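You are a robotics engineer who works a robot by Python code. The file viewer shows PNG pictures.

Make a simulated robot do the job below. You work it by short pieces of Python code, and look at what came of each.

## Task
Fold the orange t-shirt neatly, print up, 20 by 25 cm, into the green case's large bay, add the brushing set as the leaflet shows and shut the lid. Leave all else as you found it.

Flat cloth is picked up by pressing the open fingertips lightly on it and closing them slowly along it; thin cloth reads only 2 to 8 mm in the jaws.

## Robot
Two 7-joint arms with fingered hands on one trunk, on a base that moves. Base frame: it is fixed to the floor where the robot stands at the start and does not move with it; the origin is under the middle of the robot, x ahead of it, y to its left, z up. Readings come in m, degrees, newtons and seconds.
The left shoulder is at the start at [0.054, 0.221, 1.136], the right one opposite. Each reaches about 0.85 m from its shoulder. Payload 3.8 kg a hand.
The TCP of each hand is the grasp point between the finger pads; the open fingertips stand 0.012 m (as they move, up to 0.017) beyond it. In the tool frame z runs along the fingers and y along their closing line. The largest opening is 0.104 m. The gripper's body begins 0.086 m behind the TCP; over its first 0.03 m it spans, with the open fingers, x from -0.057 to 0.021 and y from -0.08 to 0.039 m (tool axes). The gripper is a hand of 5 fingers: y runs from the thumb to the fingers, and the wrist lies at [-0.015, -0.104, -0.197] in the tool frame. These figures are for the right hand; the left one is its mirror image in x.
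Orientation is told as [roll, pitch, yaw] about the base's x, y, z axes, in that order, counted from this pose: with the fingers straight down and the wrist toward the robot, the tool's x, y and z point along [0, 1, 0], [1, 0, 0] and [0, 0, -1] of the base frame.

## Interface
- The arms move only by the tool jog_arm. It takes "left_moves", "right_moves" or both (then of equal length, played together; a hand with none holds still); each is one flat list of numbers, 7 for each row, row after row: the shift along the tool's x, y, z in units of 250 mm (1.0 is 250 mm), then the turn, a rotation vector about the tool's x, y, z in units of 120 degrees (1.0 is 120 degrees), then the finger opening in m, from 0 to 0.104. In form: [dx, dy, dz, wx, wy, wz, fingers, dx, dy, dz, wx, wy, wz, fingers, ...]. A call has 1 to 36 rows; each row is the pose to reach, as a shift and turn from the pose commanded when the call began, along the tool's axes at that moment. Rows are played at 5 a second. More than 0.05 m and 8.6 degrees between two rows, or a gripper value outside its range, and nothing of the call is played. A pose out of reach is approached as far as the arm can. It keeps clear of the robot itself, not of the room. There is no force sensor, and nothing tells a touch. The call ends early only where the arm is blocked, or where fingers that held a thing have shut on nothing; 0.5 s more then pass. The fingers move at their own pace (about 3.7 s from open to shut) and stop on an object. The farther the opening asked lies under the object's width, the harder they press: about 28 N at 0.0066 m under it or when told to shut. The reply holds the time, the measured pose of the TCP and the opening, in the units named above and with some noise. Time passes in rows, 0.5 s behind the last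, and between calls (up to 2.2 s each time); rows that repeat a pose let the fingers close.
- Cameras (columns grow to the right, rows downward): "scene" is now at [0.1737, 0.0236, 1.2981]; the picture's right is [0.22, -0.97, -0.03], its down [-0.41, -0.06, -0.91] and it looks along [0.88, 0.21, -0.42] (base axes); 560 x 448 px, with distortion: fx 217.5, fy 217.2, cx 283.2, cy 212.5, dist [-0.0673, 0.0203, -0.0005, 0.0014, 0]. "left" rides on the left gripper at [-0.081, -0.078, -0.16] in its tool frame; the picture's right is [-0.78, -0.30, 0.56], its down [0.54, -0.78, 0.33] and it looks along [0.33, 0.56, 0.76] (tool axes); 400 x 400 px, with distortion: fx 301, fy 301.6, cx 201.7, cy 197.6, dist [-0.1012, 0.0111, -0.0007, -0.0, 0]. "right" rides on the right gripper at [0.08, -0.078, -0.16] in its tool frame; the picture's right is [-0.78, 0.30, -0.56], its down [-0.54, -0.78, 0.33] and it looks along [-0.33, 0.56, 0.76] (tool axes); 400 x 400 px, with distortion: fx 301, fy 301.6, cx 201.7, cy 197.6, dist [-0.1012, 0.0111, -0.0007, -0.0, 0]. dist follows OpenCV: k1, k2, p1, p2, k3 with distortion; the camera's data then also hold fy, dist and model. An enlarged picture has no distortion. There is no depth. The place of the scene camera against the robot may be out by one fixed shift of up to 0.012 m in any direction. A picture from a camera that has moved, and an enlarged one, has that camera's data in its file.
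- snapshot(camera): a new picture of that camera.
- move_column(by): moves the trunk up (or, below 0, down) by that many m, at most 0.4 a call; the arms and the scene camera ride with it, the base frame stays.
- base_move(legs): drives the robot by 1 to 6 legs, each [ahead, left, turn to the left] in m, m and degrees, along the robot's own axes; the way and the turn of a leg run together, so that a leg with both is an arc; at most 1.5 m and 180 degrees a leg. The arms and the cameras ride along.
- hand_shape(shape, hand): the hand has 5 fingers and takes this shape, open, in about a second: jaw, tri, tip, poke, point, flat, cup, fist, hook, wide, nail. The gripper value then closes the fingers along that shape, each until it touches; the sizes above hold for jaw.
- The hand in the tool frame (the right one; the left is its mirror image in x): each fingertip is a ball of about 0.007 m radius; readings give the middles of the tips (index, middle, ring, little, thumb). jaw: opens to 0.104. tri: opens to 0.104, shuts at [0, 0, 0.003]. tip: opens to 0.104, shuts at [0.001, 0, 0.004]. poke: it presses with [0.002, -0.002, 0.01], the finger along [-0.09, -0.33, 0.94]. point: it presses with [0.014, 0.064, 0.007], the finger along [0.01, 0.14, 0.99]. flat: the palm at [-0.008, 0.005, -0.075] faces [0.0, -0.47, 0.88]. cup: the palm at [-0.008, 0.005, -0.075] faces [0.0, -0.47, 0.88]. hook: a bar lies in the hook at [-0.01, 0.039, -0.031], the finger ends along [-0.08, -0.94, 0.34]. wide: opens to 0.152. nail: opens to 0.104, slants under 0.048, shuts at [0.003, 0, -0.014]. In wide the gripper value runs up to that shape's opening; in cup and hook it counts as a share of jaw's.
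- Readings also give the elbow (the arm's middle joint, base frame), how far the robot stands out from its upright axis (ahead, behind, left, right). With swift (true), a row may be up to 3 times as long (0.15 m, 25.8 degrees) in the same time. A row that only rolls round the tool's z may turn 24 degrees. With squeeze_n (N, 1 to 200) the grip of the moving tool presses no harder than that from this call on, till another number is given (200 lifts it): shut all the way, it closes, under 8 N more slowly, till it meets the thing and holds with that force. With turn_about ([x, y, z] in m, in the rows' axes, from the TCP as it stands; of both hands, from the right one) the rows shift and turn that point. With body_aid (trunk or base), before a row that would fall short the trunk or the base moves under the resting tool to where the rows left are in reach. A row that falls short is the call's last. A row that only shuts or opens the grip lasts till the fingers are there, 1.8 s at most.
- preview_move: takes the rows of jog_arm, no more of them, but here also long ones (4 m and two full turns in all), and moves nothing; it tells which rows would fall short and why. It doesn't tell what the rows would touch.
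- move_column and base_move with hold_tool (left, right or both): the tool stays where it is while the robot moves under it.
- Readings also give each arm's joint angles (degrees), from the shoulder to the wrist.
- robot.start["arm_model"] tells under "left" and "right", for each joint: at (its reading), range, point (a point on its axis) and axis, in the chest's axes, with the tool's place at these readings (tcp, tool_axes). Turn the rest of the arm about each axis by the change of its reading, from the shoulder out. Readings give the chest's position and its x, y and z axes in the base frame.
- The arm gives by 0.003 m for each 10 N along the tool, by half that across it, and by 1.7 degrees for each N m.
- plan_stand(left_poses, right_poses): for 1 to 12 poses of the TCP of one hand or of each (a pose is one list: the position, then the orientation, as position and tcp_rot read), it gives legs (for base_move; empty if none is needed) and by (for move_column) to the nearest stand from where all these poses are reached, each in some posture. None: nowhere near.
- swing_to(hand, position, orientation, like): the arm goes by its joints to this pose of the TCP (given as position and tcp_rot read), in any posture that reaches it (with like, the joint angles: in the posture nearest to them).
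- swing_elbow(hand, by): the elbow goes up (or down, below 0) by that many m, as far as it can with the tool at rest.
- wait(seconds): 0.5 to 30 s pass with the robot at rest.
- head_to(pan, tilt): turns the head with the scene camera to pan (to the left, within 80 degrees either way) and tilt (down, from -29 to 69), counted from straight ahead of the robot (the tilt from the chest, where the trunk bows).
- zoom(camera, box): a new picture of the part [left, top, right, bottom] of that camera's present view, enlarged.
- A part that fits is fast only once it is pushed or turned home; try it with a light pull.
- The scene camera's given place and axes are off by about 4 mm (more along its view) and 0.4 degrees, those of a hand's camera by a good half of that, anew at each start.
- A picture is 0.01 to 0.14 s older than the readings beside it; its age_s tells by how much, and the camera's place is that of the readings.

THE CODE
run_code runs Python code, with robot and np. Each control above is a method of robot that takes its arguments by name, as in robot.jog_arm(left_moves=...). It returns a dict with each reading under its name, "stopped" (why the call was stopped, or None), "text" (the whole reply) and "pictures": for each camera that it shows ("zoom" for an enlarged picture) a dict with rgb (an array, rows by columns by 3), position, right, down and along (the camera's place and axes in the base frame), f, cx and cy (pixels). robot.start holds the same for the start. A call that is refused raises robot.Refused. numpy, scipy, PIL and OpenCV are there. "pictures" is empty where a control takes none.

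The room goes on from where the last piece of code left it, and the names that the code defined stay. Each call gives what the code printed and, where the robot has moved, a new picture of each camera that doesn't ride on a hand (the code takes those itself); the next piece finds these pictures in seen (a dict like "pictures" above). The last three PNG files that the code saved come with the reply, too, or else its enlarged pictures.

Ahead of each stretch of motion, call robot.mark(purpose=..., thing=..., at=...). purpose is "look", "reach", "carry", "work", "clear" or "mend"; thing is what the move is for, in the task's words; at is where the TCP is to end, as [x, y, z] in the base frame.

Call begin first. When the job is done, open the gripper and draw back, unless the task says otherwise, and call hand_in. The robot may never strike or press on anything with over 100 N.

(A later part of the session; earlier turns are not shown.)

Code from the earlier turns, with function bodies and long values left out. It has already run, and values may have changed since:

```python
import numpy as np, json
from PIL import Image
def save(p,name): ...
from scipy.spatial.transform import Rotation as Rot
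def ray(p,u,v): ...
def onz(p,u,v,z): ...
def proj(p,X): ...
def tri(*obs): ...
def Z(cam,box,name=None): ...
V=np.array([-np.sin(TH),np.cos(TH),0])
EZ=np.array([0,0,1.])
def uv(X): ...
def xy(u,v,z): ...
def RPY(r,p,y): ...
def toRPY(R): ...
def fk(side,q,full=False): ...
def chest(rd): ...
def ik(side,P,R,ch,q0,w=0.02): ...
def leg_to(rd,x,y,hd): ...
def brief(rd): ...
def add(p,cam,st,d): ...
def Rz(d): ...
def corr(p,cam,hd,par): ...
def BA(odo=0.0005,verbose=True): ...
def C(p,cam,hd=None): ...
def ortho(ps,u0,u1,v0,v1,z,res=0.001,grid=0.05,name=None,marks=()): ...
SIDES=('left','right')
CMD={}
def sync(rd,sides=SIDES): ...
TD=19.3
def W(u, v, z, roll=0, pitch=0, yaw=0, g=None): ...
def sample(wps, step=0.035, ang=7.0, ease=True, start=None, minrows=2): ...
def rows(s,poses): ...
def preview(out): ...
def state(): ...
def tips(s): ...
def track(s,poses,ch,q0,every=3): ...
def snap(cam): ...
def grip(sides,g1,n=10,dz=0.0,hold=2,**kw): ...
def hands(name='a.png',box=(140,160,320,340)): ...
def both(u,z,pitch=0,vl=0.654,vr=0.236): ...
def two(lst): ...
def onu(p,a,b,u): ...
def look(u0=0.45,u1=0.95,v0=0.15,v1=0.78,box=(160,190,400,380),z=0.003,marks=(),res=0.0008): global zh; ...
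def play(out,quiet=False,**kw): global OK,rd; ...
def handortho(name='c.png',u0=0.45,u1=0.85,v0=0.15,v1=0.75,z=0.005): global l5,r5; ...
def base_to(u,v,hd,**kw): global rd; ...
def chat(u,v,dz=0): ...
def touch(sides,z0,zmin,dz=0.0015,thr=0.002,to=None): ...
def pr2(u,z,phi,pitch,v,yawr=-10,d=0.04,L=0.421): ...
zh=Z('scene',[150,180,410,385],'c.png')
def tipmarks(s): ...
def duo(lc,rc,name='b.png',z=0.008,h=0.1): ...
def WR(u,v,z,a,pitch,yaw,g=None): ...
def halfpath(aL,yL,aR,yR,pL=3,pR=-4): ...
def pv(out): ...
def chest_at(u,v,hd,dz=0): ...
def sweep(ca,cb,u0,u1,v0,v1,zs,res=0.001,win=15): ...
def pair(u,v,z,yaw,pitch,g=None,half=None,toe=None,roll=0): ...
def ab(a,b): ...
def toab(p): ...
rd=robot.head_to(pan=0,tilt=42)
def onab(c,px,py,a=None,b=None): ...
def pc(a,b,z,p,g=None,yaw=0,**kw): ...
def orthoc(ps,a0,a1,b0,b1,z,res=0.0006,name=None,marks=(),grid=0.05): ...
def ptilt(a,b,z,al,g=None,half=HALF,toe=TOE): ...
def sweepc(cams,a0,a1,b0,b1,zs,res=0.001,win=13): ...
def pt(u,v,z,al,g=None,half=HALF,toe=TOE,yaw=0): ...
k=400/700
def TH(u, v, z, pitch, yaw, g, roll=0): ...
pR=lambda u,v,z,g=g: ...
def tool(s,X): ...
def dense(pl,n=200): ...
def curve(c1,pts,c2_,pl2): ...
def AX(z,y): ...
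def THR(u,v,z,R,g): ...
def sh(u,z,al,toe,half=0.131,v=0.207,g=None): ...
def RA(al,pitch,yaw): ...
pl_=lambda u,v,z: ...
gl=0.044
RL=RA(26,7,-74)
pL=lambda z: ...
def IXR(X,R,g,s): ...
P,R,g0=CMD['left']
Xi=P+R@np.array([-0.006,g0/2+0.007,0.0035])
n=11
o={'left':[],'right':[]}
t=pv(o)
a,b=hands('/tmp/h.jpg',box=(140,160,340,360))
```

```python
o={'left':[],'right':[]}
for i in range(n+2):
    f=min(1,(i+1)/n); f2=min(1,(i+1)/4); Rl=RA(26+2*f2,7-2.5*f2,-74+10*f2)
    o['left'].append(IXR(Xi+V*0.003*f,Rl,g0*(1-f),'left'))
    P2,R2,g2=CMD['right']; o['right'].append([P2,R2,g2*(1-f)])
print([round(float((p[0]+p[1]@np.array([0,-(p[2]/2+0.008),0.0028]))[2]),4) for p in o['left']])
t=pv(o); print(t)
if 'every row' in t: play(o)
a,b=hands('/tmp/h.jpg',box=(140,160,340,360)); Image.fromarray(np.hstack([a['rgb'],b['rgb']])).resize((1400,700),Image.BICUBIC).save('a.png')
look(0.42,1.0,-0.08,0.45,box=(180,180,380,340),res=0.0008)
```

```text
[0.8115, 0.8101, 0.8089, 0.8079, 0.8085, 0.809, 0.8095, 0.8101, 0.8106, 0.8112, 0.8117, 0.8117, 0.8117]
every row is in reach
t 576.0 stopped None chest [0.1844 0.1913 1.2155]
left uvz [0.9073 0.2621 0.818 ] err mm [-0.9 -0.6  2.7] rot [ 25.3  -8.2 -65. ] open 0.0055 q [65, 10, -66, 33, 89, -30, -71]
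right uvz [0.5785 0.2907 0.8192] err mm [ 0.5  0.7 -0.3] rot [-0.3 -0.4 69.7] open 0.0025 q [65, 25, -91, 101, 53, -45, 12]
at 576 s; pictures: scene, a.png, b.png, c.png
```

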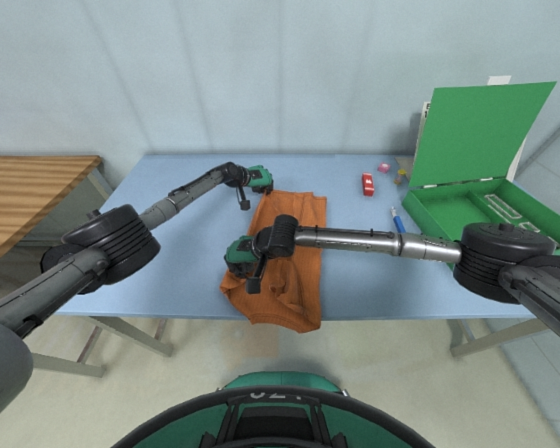

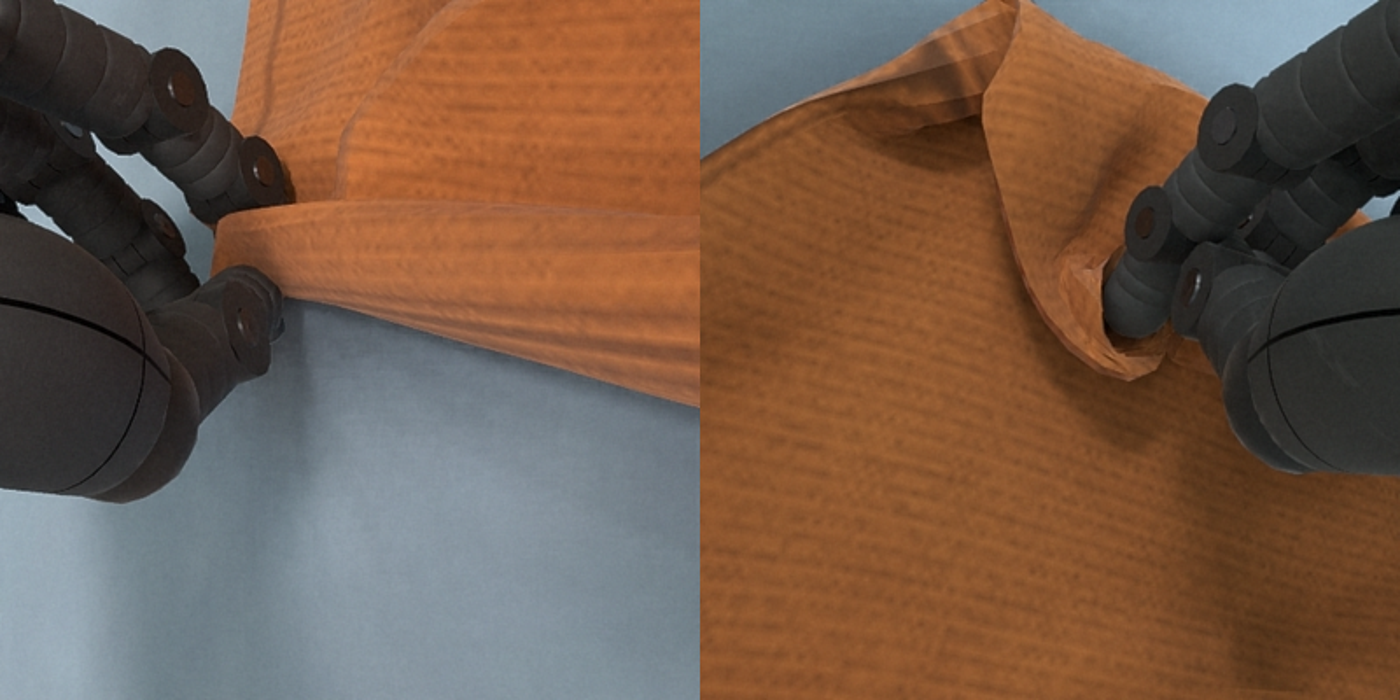

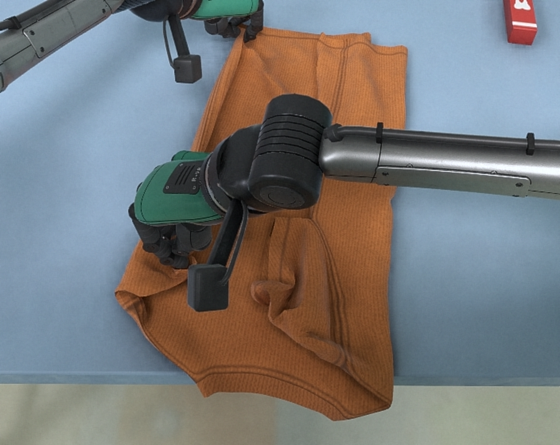

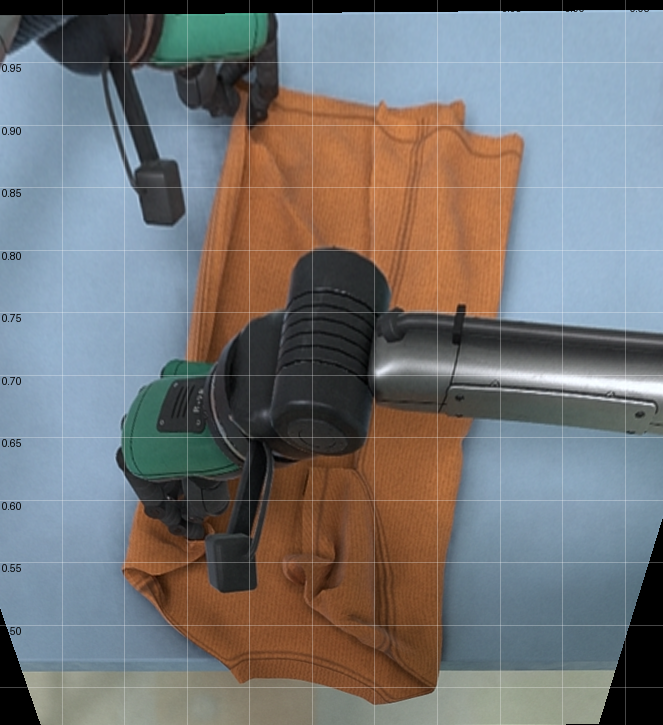

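```python
o=sample(two([([xy(0.903,0.245,0.85),RA(28,12,-66),None],W(0.575,0.288,0.875,0,-6,72)),
              ([xy(0.898,0.218,0.856),RA(28,24,-68),None],W(0.568,0.262,0.91,0,-14,75)),
              ([xy(0.893,0.192,0.840),RA(28,34,-70),None],W(0.560,0.19,0.858,0,-28,78))]),step=0.015,ang=5)
t=pv(o); print(t,len(o['left']))
if 'every row' in t: play(o)
l5=snap('left'); r5=snap('right'); Image.fromarray(np.hstack([l5['rgb'],r5['rgb']])).resize((1400,700),Image.BICUBIC).save('a.png')
look(0.42,1.0,-0.08,0.45,box=(180,180,380,340),res=0.0008)
```

```text
left hand would fall short: row 9, 10, 11, 12, 13, 14, 15 (row 9: the arm is stretched; short by 0.003 m and 1.0 degrees; the last pose is in reach with the trunk moved by -0.2 m; with body_aid the robot looks for a place from which the rows are in reach) 15
at 576 s; pictures: scene, a.png, b.png, c.png
```

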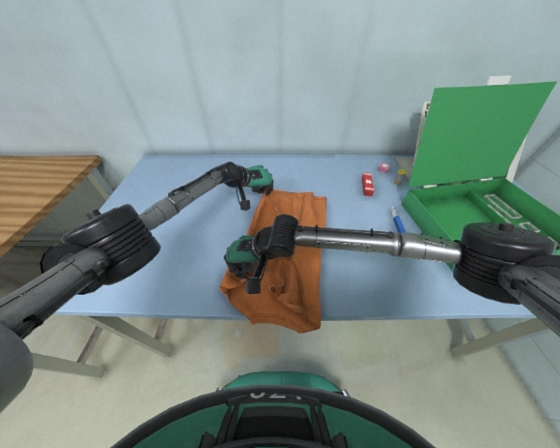

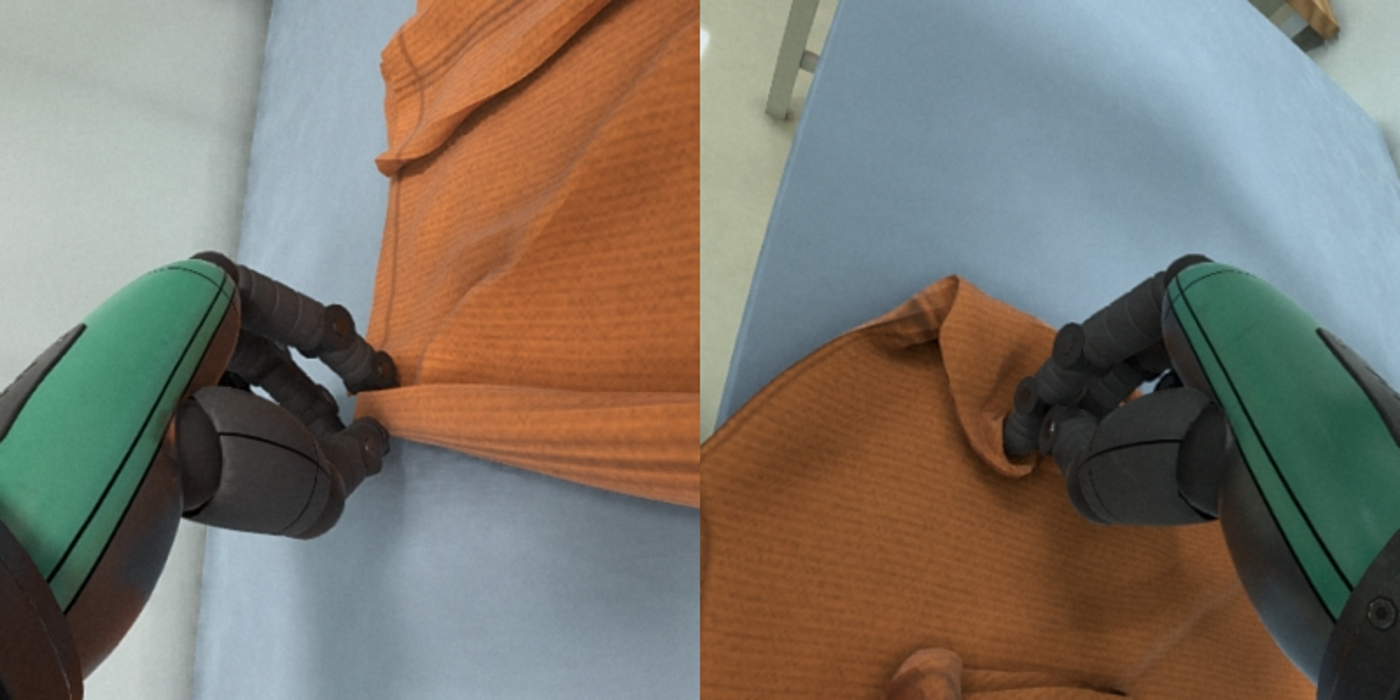

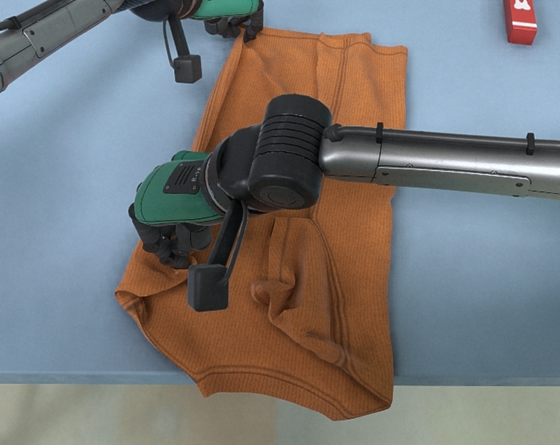

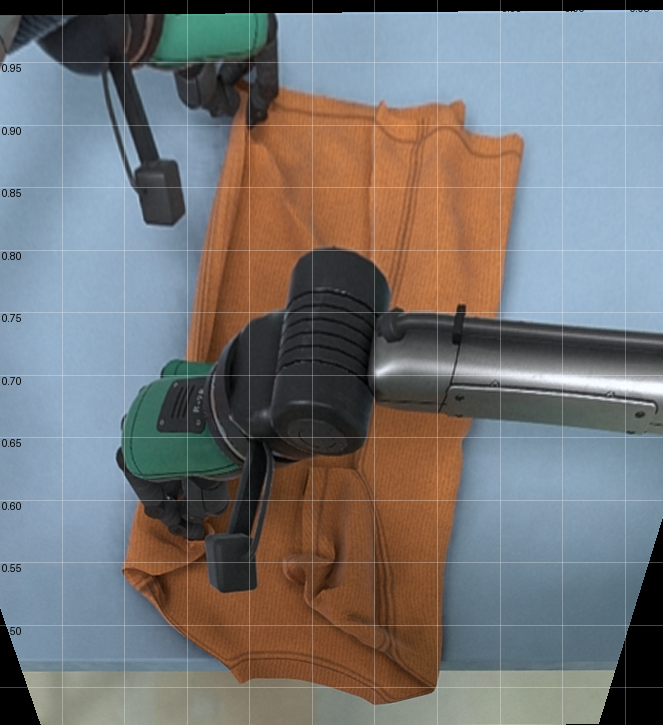

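```python
for al,p,y in [(36,32,-66),(40,32,-66),(40,26,-64),(42,22,-62)]:
    o=sample(two([([xy(0.903,0.245,0.85),RA(28+(al-28)*0.4,4.5+(p-4.5)*0.3,-64),None],W(0.575,0.288,0.875,0,-6,72)),
              ([xy(0.898,0.218,0.856),RA(28+(al-28)*0.8,4.5+(p-4.5)*0.65,y),None],W(0.568,0.262,0.91,0,-14,75)),
              ([xy(0.893,0.192,0.840),RA(al,p,y),None],W(0.560,0.19,0.858,0,-28,78))]),step=0.015,ang=5)
    t=pv(o); print(al,p,y,t[:150],uv(o['left'][-1][1][:,2]).round(2))
    if 'every row' in t: break
if 'every row' in t: play(o)
l5=snap('left'); r5=snap('right'); Image.fromarray(np.hstack([l5['rgb'],r5['rgb']])).resize((1400,700),Image.BICUBIC).save('a.png')
look(0.42,1.0,-0.08,0.45,box=(180,180,380,340),res=0.0008)
```

```text
36 32 -66 every row is in reach [ 0.32  0.48 -0.81]
t 581.0 stopped None chest [0.185  0.1911 1.2157]
left uvz [0.8896 0.1927 0.8403] err mm [-3.4  0.7  0.3] rot [ 33.7  13.1 -52.7] open 0.0 q [72, -16, -54, 13, 26, -42, -31]
right uvz [0.5601 0.1903 0.8568] err mm [ 0.1  0.3 -1.2] rot [ -0.  -28.3  77.9] open 0.0017 q [50, 56, -82, 114, 113, -18, -63]
at 581 s; pictures: scene, a.png, b.png, c.png
```

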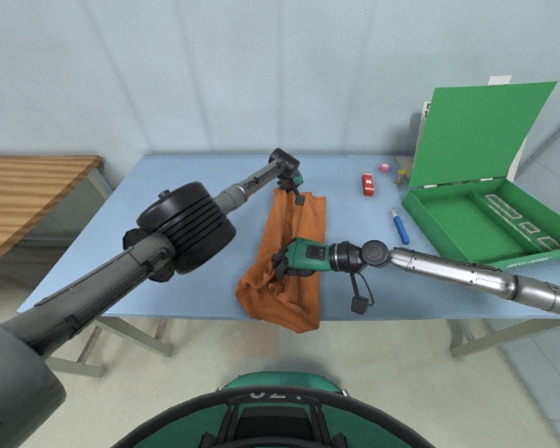

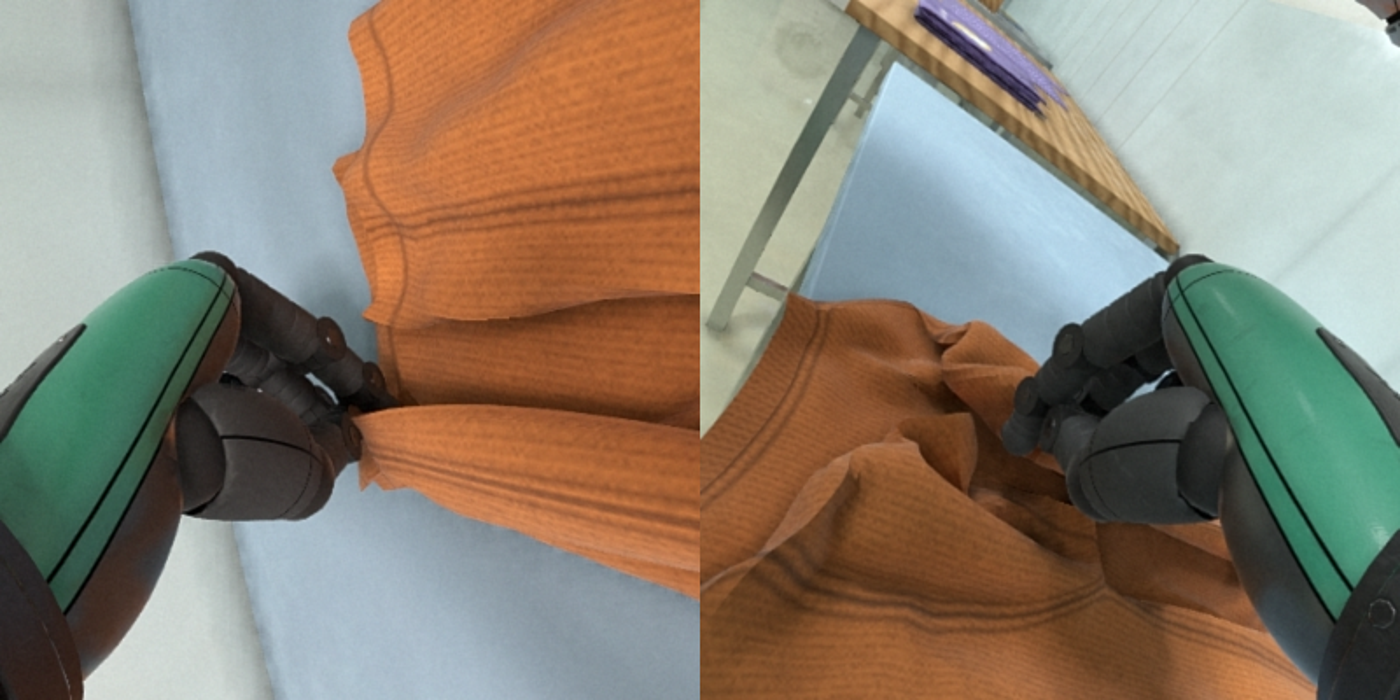

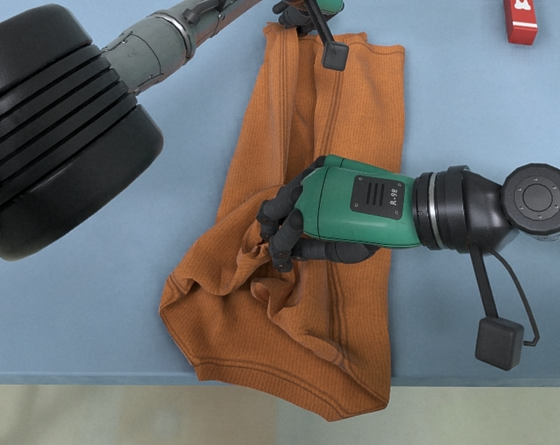

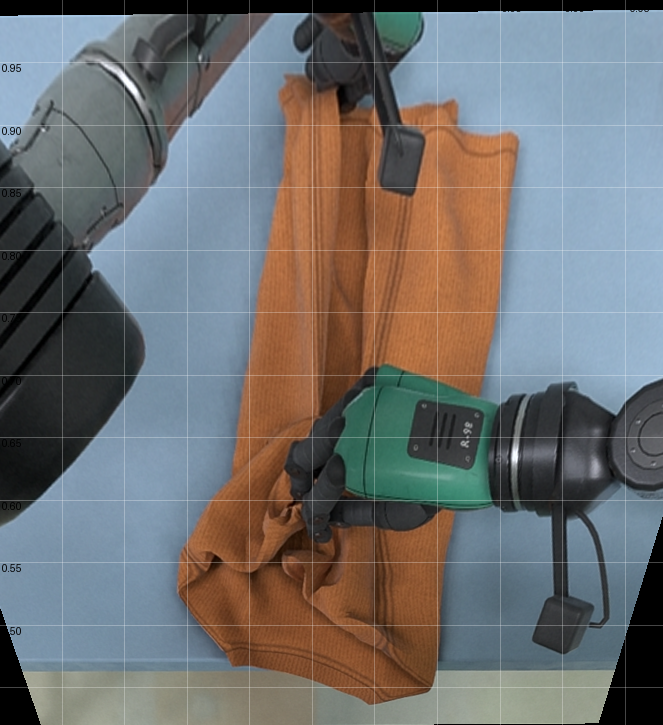

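```python
RLe=RA(36,32,-66)
o1=sample(two([([xy(0.888,0.196,0.828),RLe,None],W(0.535,0.188,0.843,0,-30,80))]),step=0.007)
o2={s:[[o1[s][-1][0]+EZ*0.001*(i+1),o1[s][-1][1],g_] for i,g_ in enumerate([0.008,0.016,0.022,0.026,0.026])] for s in SIDES}
o3=sample(two([([xy(0.882,0.178,0.852),RA(36,28,-66),0.026],W(0.537,0.172,0.868,0,-30,80,0.03)),
               ([xy(0.875,0.20,0.90),RA(28,8,-50),0.04],W(0.62,0.10,0.93,0,-22,60,0.04)),
               (W(0.875,0.225,0.905,0,-15,-30,0.045),W(0.84,0.04,0.905,0,-15,22,0.045))]),step=0.035,ang=6,start={s:o2[s][-1] for s in SIDES})
o={s:o1[s]+o2[s]+o3[s] for s in SIDES}
t=pv(o); print(t,len(o['left']))
if 'every row' in t: play(o)
l5=snap('left'); r5=snap('right'); Image.fromarray(np.hstack([l5['rgb'],r5['rgb']])).resize((1400,700),Image.BICUBIC).save('a.png')
look(0.40,1.0,-0.08,0.45,box=(180,180,380,340),res=0.0008)
```

```text
every row is in reach 26
t 587.3 stopped None chest [0.1848 0.1915 1.215 ]
left uvz [0.8737 0.2249 0.9057] err mm [-1.3 -0.1  0.7] rot [ -0.1 -15.3 -30.1] open 0.0416 q [62, 20, -60, 66, 48, -40, 10]
right uvz [0.8396 0.0384 0.9045] err mm [-0.4 -1.6 -0.5] rot [  0.1 -15.3  21.8] open 0.0445 q [67, 44, -75, 84, 48, -35, 30]
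at 587 s; pictures: scene, a.png, b.png, c.png
```

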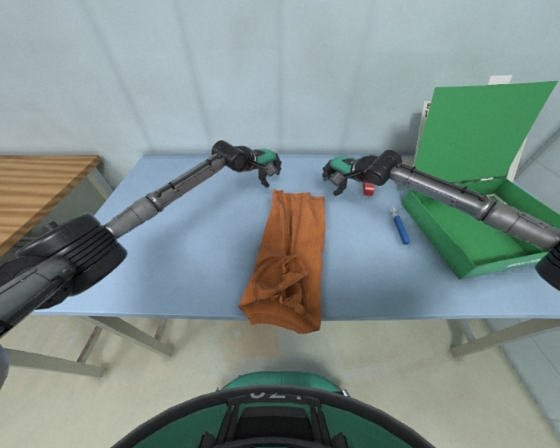

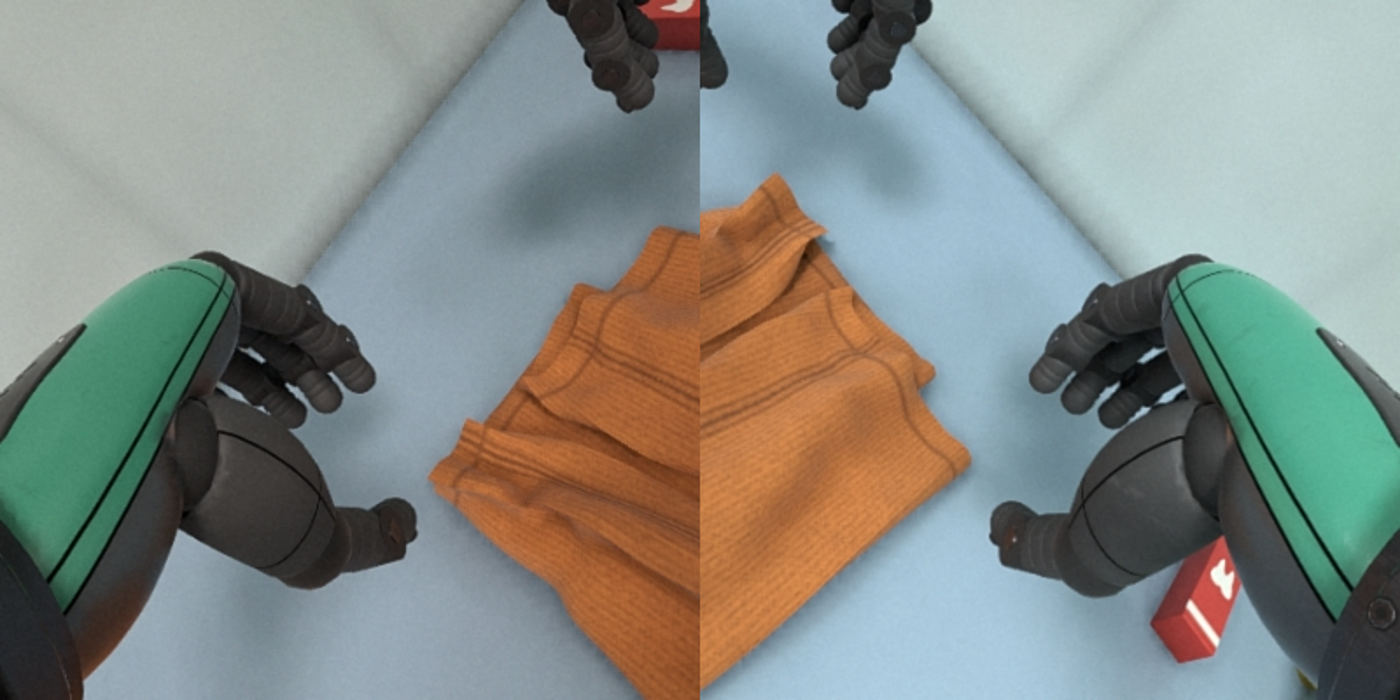

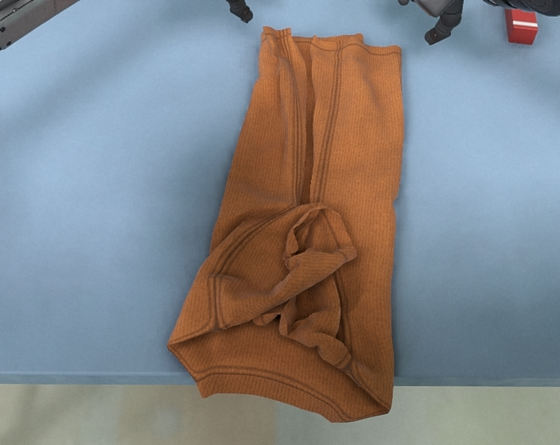

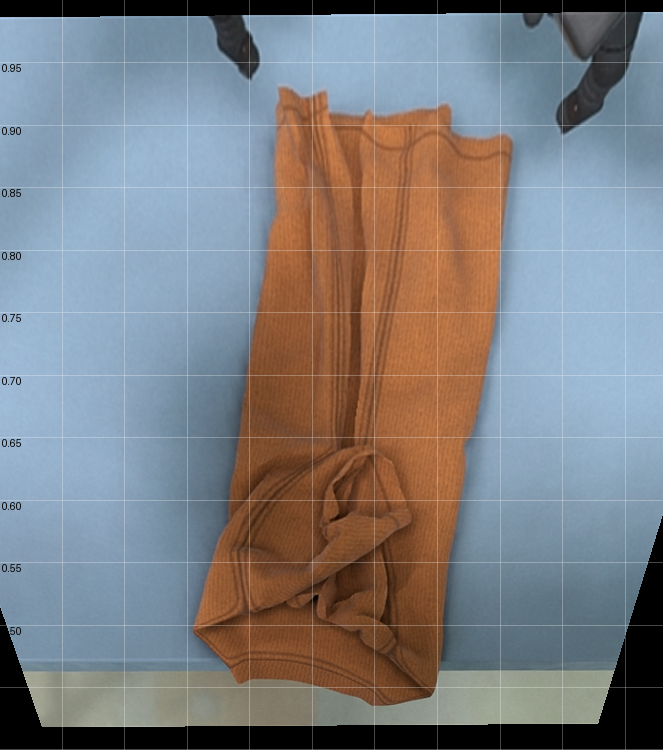

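```python
robot.mark(purpose='reach',thing='orange t-shirt, hem corners',at=xy(0.885,0.135,0.815).tolist())
to={'left':W(0.899,0.208,0.83,0,1,-29,0.042),'right':W(0.868,0.061,0.83,0,-1,11,0.042)}
o=sample({s:[[np.r_[to[s][0][:2],0.86],to[s][1],0.042],[np.r_[to[s][0][:2],0.822],to[s][1],0.042]] for s in SIDES},step=0.018)
t=pv(o); print(t)
if 'every row' in t:
    play(o,quiet=True)
    touch(SIDES,0.817,0.806,dz=0.002,thr=0.002)
    state()
a,b=hands('/tmp/h.jpg',box=(140,160,340,360)); Image.fromarray(np.hstack([a['rgb'],b['rgb']])).resize((1400,700),Image.BICUBIC).save('a.png')
print(tips('left'),tips('right'))
```

```text
left hand would fall short: row 5, 6, 7, 8 (row 5: the arm is stretched; short by 0.007 m and 1.0 degrees; the last pose is in reach with the trunk moved by -0.15 m; with body_aid the robot looks for a place from which the rows are in reach)
[[0.8961 0.2048 0.9084]
 [0.9048 0.22   0.9095]
 [0.9123 0.2341 0.9121]
 [0.919  0.2486 0.9259]
 [0.8492 0.2392 0.8956]] [[0.8651 0.0545 0.9084]
 [0.8702 0.0387 0.907 ]
 [0.8773 0.0235 0.9116]
 [0.8814 0.0099 0.9247]
 [0.8129 0.0282 0.8943]]
at 587 s; pictures: scene, a.png
```

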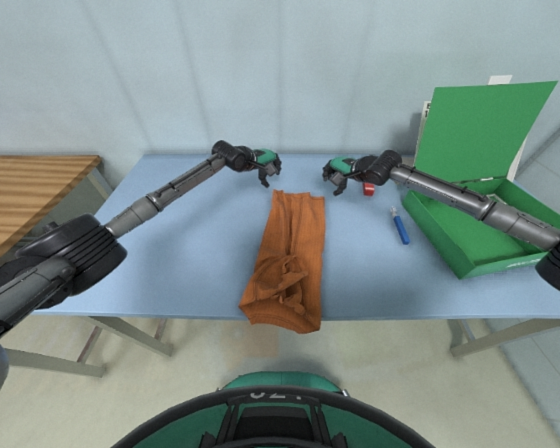

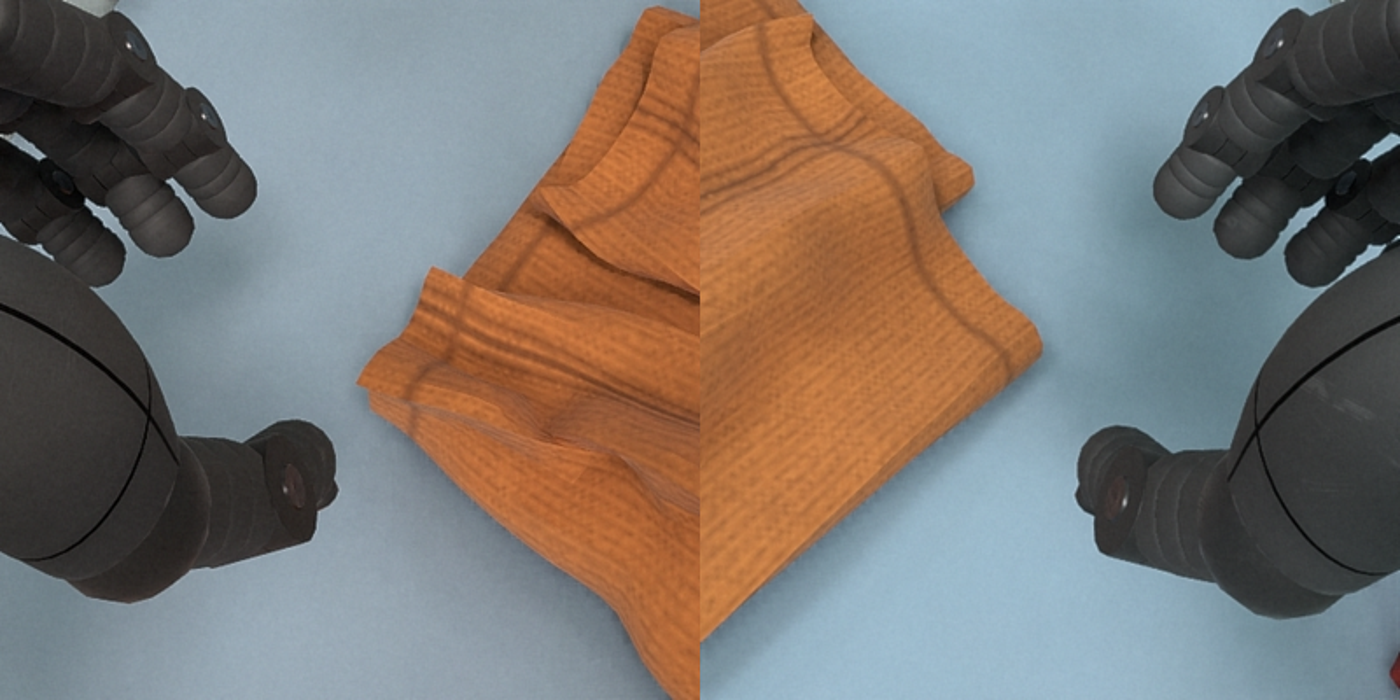

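```python
ca=C(a,'left'); cb=C(b,'right'); cs=C(zh,'scene'); cl=C(l5,'left'); cr=C(r5,'right')
for n_,o_ in [('L out',[(cl,429*k,477*k),(cr,76*k,173*k),(cs,264,27)]),('L in',[(cl,467*k,420*k),(cr,127*k,231*k),(cs,290,28)]),('R corner',[(cl,660*k,227*k),(cr,270*k,460*k),(cs,400,48)]),('R inner',[(cl,580*k,284*k),(cr,233*k,375*k),(cs,361,35)])]:
    X,e=tri(*o_); print(n_,uv(X).round(4),e)
```

```text
L out [0.8899 0.2225 0.8423] [0.0018, 0.0017, 0.0029]
L in [0.9033 0.1889 0.8287] [0.0014, 0.0014, 0.0024]
R corner [0.8892 0.0411 0.8063] [0.0023, 0.0011, 0.0022]
R inner [0.9062 0.0916 0.8134] [0.0023, 0.0005, 0.0019]
at 587 s; pictures: none, as the robot has not moved
```

```python
to={'left':W(0.881,0.204,0.83,0,1,-29,0.044),'right':W(0.869,0.061,0.83,0,-1,11,0.042)}
o=sample({s:[[np.r_[to[s][0][:2],0.86],to[s][1],to[s][2]],[np.r_[to[s][0][:2],0.822],to[s][1],to[s][2]]] for s in SIDES},step=0.018)
o_={s:o[s]+[[np.r_[to[s][0][:2],0.811],to[s][1],to[s][2]]] for s in SIDES}
t=pv(o_); print(t)
if 'every row' in t:
    play(o,quiet=True)
    touch(SIDES,0.818,0.806,dz=0.002,thr=0.002)
    state()
a,b=hands('/tmp/h.jpg',box=(140,160,340,360)); Image.fromarray(np.hstack([a['rgb'],b['rgb']])).resize((1400,700),Image.BICUBIC).save('a.png')
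print(tips('left'),tips('right'))
```

```text
left hand would fall short: row 9 (row 9: the arm is stretched; short by 0.006 m and 0.0 degrees; the last pose is in reach with the trunk moved by -0.1 m; with body_aid the robot looks for a place from which the rows are in reach)
[[0.8961 0.2048 0.9084]
 [0.9048 0.22   0.9095]
 [0.9123 0.2341 0.9121]
 [0.919  0.2486 0.9259]
 [0.8492 0.2392 0.8956]] [[0.8651 0.0545 0.9084]
 [0.8702 0.0387 0.907 ]
 [0.8773 0.0235 0.9116]
 [0.8814 0.0099 0.9247]
 [0.8129 0.0282 0.8943]]
at 587 s; pictures: scene, a.png
```

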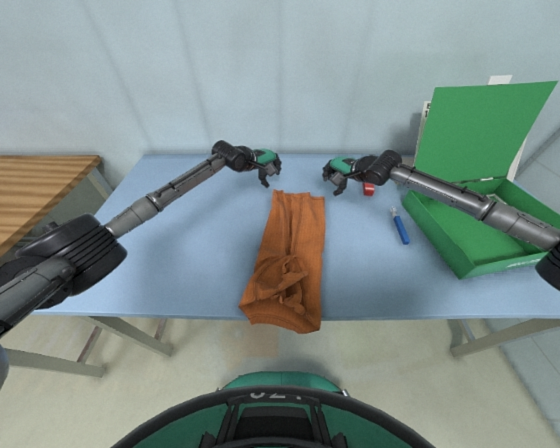

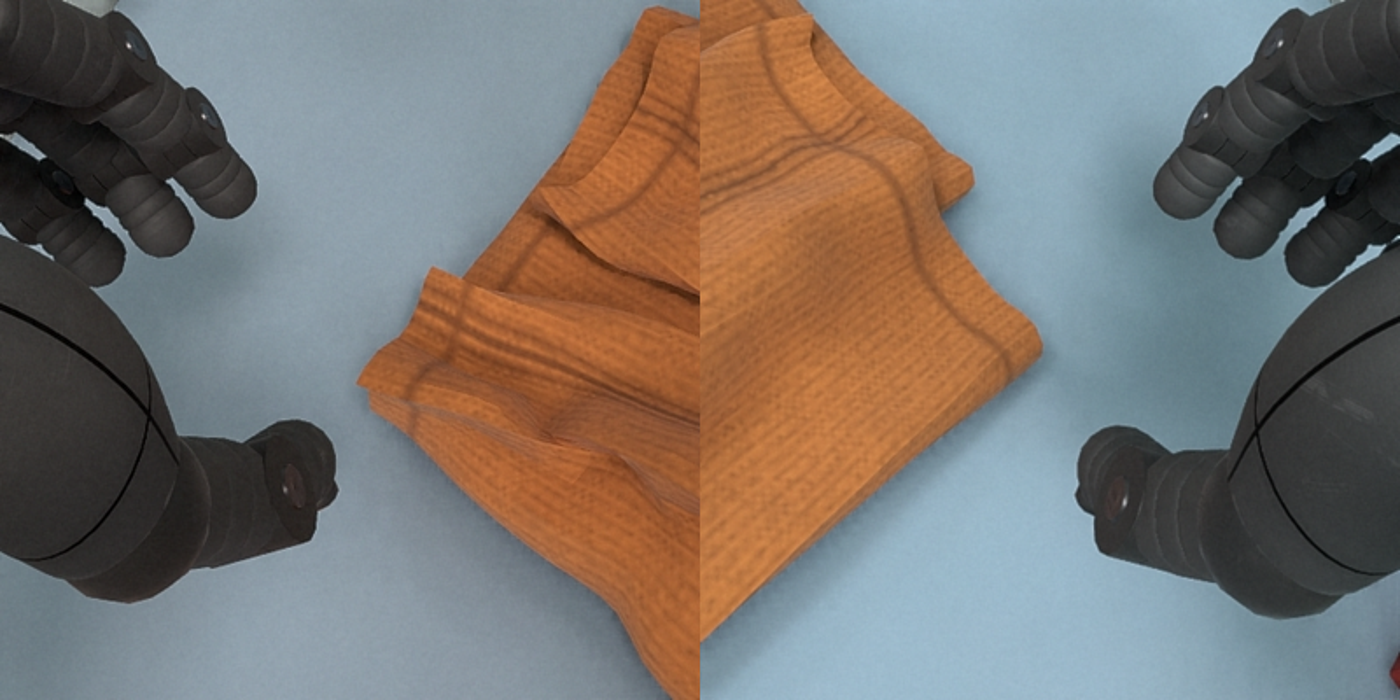

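```python
base_to(0.218,0.175,19.3)
o=sample({s:[[np.r_[to[s][0][:2],0.86],to[s][1],to[s][2]],[np.r_[to[s][0][:2],0.822],to[s][1],to[s][2]]] for s in SIDES},step=0.018)
o_={s:o[s]+[[np.r_[to[s][0][:2],0.809],to[s][1],to[s][2]]] for s in SIDES}
t=pv(o_); print(t)
if 'every row' in t:
    play(o,quiet=True)
    touch(SIDES,0.818,0.806,dz=0.002,thr=0.002)
    state()
a,b=hands('/tmp/h.jpg',box=(140,160,340,360)); Image.fromarray(np.hstack([a['rgb'],b['rgb']])).resize((1400,700),Image.BICUBIC).save('a.png')
print(tips('left'),tips('right'))
```

```text
base [0.2187 0.1736] 19.3 stopped None
every row is in reach
left cmd 0.8180 lag 0.6 tipz [0.814  0.8141 0.8169] open 0.0439
right cmd 0.8180 lag 0.0 tipz [0.8149 0.8141 0.8149] open 0.0433
left cmd 0.8160 lag 2.3 tipz [0.8138 0.8138 0.8165] open 0.0431
right cmd 0.8155 lag 0.6 tipz [0.813  0.8122 0.8126] open 0.0416
left cmd 0.8160 lag 2.2 tipz [0.8137 0.8137 0.8164] open 0.0433
right cmd 0.8135 lag 1.8 tipz [0.8122 0.8114 0.8121] open 0.0435
left cmd 0.8160 lag 2.1 tipz [0.8139 0.8136 0.8168] open 0.045
right cmd 0.8115 lag 3.9 tipz [0.8123 0.8114 0.8122] open 0.0429
t 594.5 stopped None chest [0.2101 0.1731 1.2151]
left uvz [0.8806 0.2039 0.8181] err mm [-0.4 -0.1  2.1] rot [  0.2   0.8 -29. ] open 0.045 q [64, 8, -63, 44, 52, -46, 3]
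right uvz [0.8693 0.0612 0.8154] err mm [0.3 0.2 3.9] rot [ 0.2 -0.9 11.1] open 0.0429 q [66, 25, -77, 63, 45, -46, 37]
[[0.9037 0.1845 0.8139]
 [0.9117 0.1997 0.8136]
 [0.9196 0.2136 0.8164]
 [0.9293 0.2263 0.8302]
 [0.8541 0.2186 0.8168]] [[0.8957 0.0723 0.8123]
 [0.899  0.0563 0.8114]
 [0.9035 0.0395 0.8147]
 [0.9079 0.026  0.828 ]
 [0.8403 0.0554 0.8122]]
at 594 s; pictures: scene, a.png
```

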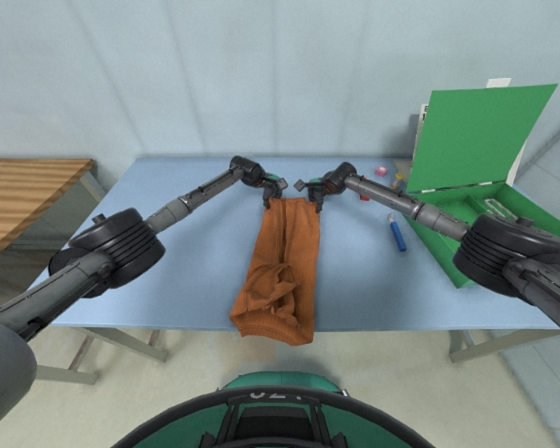

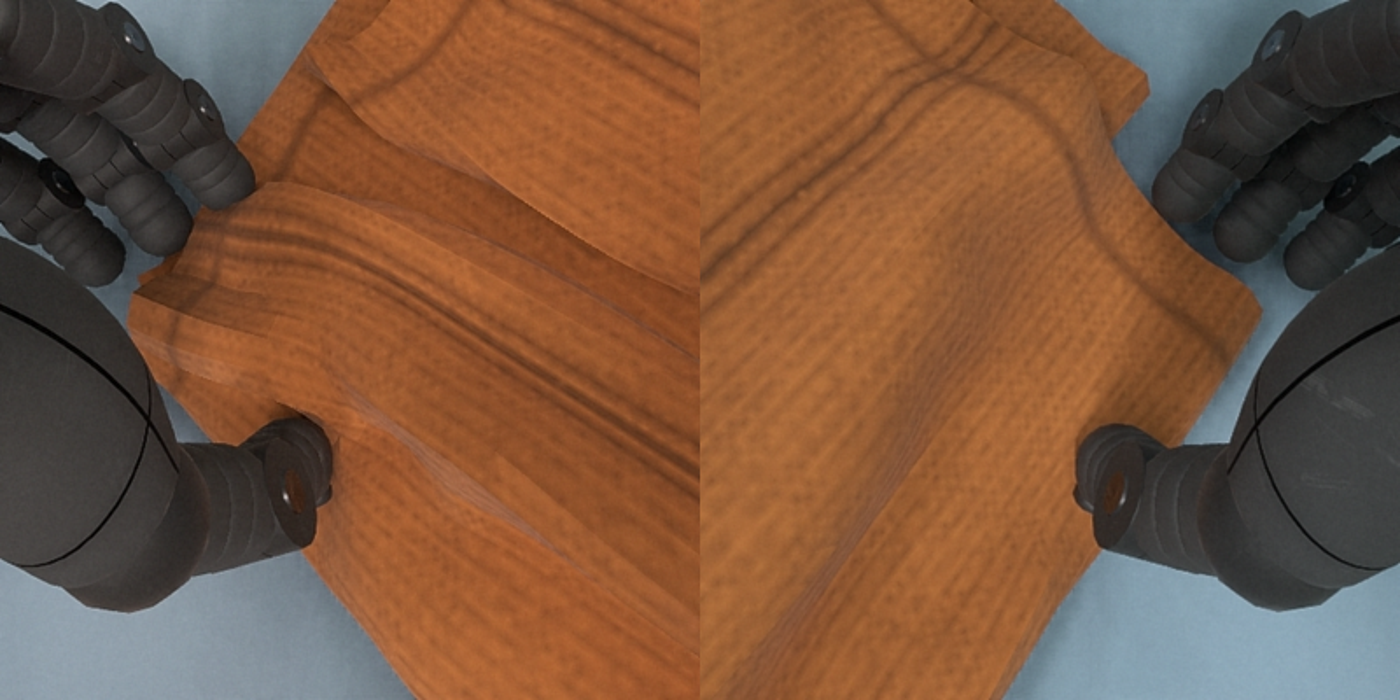

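```python
n=11; out={}
for s in SIDES:
    P,R,g0=CMD[s]; out[s]=[]
    for i in range(n+2):
        f=min(1,(i+1)/n); out[s].append([P-R[:,1]*0.011*f+EZ*(0.001 if s=='right' else 0),R,g0*(1-f)])
play(out)
AXD=-9.0; dd=np.array([np.cos(np.radians(AXD)),np.sin(np.radians(AXD))]); nn=np.array([-dd[1],dd[0]])
def sn(p): return np.array([p[:2]@dd,p[:2]@nn]+list(p[2:]))
def us(s_,n_): return s_*dd+n_*nn
for s in SIDES: print(s,sn(uv(CMD[s][0])))
nL=sn(uv(CMD['left'][0]))[1]; nR=sn(uv(CMD['right'][0]))[1]
def hf(s_,z,al,g=None,dn=0.0,toe=20,wid=0.0):
    Rr=Rz(TD+AXD)@Rot.from_rotvec([0,-np.radians(al),0]).as_matrix()
    return ([xy(*us(s_-0.003,nL+dn+wid),z),Rr@RPY(0,0,-toe),g],[xy(*us(s_+0.003,nR+dn-wid),z),Rr@RPY(0,0,toe),g])
if min(rd['left_opening'],rd['right_opening'])>0.0003:
    robot.mark(purpose='work',thing='orange t-shirt, half fold',at=xy(*us(0.50,(nL+nR)/2),0.85).tolist())
    o=sample(two([hf(0.80,0.86,6),hf(0.73,0.93,18),hf(0.665,0.965,28)]),step=0.022,ang=5)
    t=pv(o); print(t)
    if 'every row' in t:
        play(o)
        base_to(-0.06,0.19,19.3,hold_tool='both'); state()
l5=snap('left'); r5=snap('right'); Image.fromarray(np.hstack([l5['rgb'],r5['rgb']])).save('a.png')
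look(0.40,0.85,-0.05,0.42,box=(220,140,350,260),res=0.0008)
```

```text
t 597.9 stopped None chest [0.2105 0.1726 1.2152]
left uvz [0.8706 0.2081 0.8176] err mm [-0.8 -1.2  1.4] rot [  0.1   0.9 -29. ] open 0.0068 q [62, 12, -63, 50, 51, -48, 6]
right uvz [0.8586 0.0576 0.8144] err mm [ 0.4 -1.3  2.1] rot [ 0.2 -1.4 11.1] open 0.0063 q [66, 28, -78, 68, 43, -46, 40]
left [0.8279 0.3431 0.8162]
right [0.8384 0.1924 0.8123]
every row is in reach
t 601.0 stopped None chest [0.2115 0.1729 1.2144]
left uvz [0.7071 0.2354 0.9651] err mm [-0.5  0.2  0.1] rot [ 10.4 -26.  -31.2] open 0.0046 q [42, 50, -58, 129, 9, -57, 46]
right uvz [0.6894 0.0843 0.9641] err mm [-0.5 -1.3 -0.9] rot [-10.4 -26.1  13.5] open 0.0049 q [60, 51, -80, 133, 0, -78, 72]
base [-0.0558  0.1866] 19.5 stopped None
t 607.4 stopped None chest [-0.0618  0.1886  1.2151]
left uvz [0.7122 0.2349 0.9651] err mm [0. 0. 0.] rot [ 10.3 -26.  -31.6] open 0.0046 q [72, 14, -65, 48, 46, -27, 7]
right uvz [0.695  0.0844 0.9645] err mm [0. 0. 0.] rot [-10.  -26.3  13.3] open 0.0049 q [75, 24, -77, 64, 19, -40, 52]
at 607 s; pictures: scene, a.png, b.png, c.png
```

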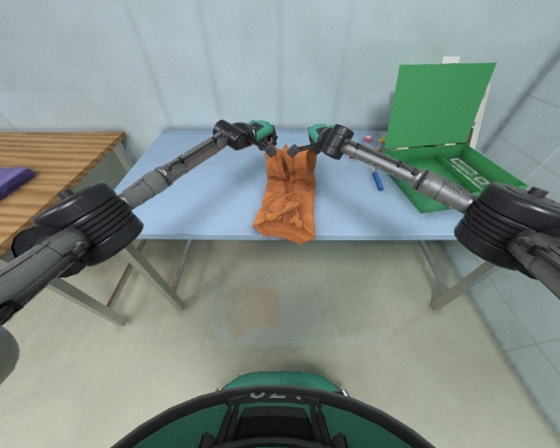

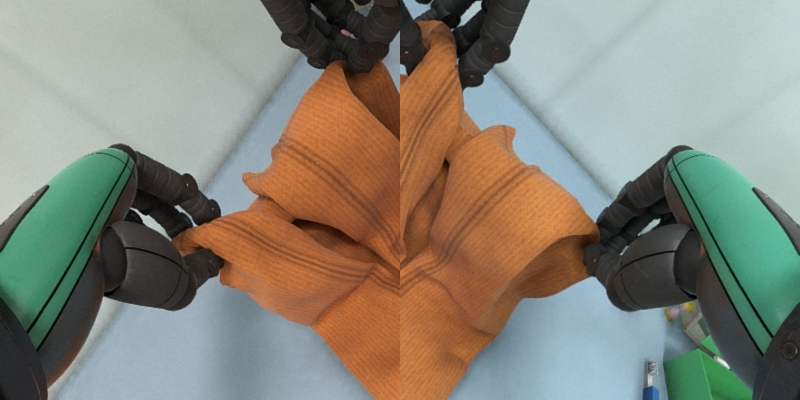

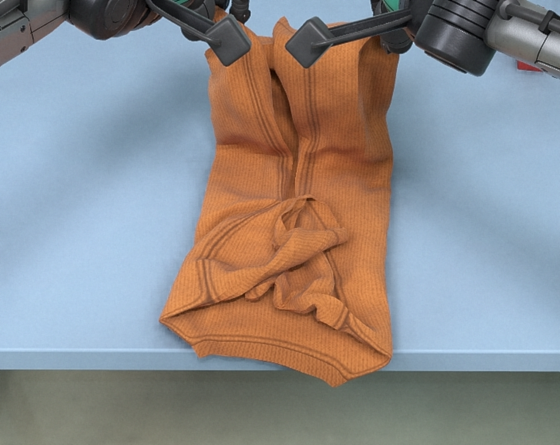

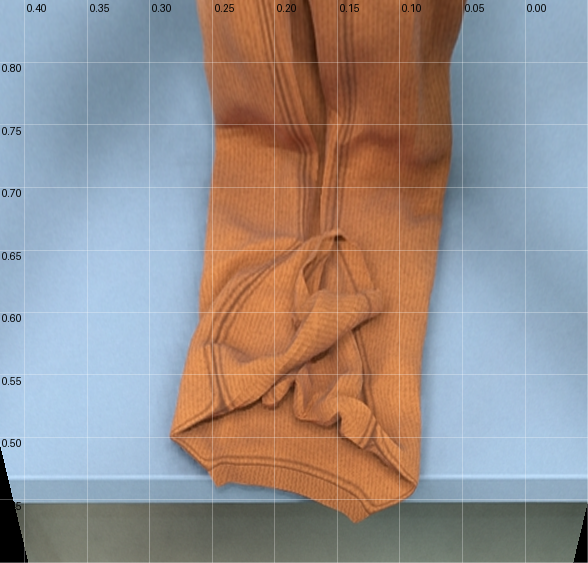

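```python
o=sample(two([hf(0.61,0.945,38,dn=-0.003,wid=0.002),hf(0.555,0.895,48,dn=-0.005,wid=0.004),hf(0.522,0.858,52,dn=-0.005,wid=0.004)]),step=0.018,ang=5)
t=pv(o); print(t)
if 'every row' in t: play(o)
l5=snap('left'); r5=snap('right'); Image.fromarray(np.hstack([l5['rgb'],r5['rgb']])).resize((1400,700),Image.BICUBIC).save('a.png')
look(0.40,0.85,-0.05,0.42,box=(230,170,340,258),res=0.0008,z=0.015)
```

```text
every row is in reach
t 611.0 stopped None chest [-0.062   0.1886  1.2149]
left uvz [0.5668 0.2559 0.8584] err mm [ 0.7 -0.7  0.4] rot [ 23.8 -47.5 -39.8] open 0.0029 q [16, 13, -26, 85, -28, -4, 30]
right uvz [0.547  0.099  0.8583] err mm [-0.3 -0.1  0.3] rot [-23.4 -47.7  21.3] open 0.0049 q [46, 34, -81, 90, -48, -58, 93]
at 612 s; pictures: scene, a.png, b.png, c.png
```

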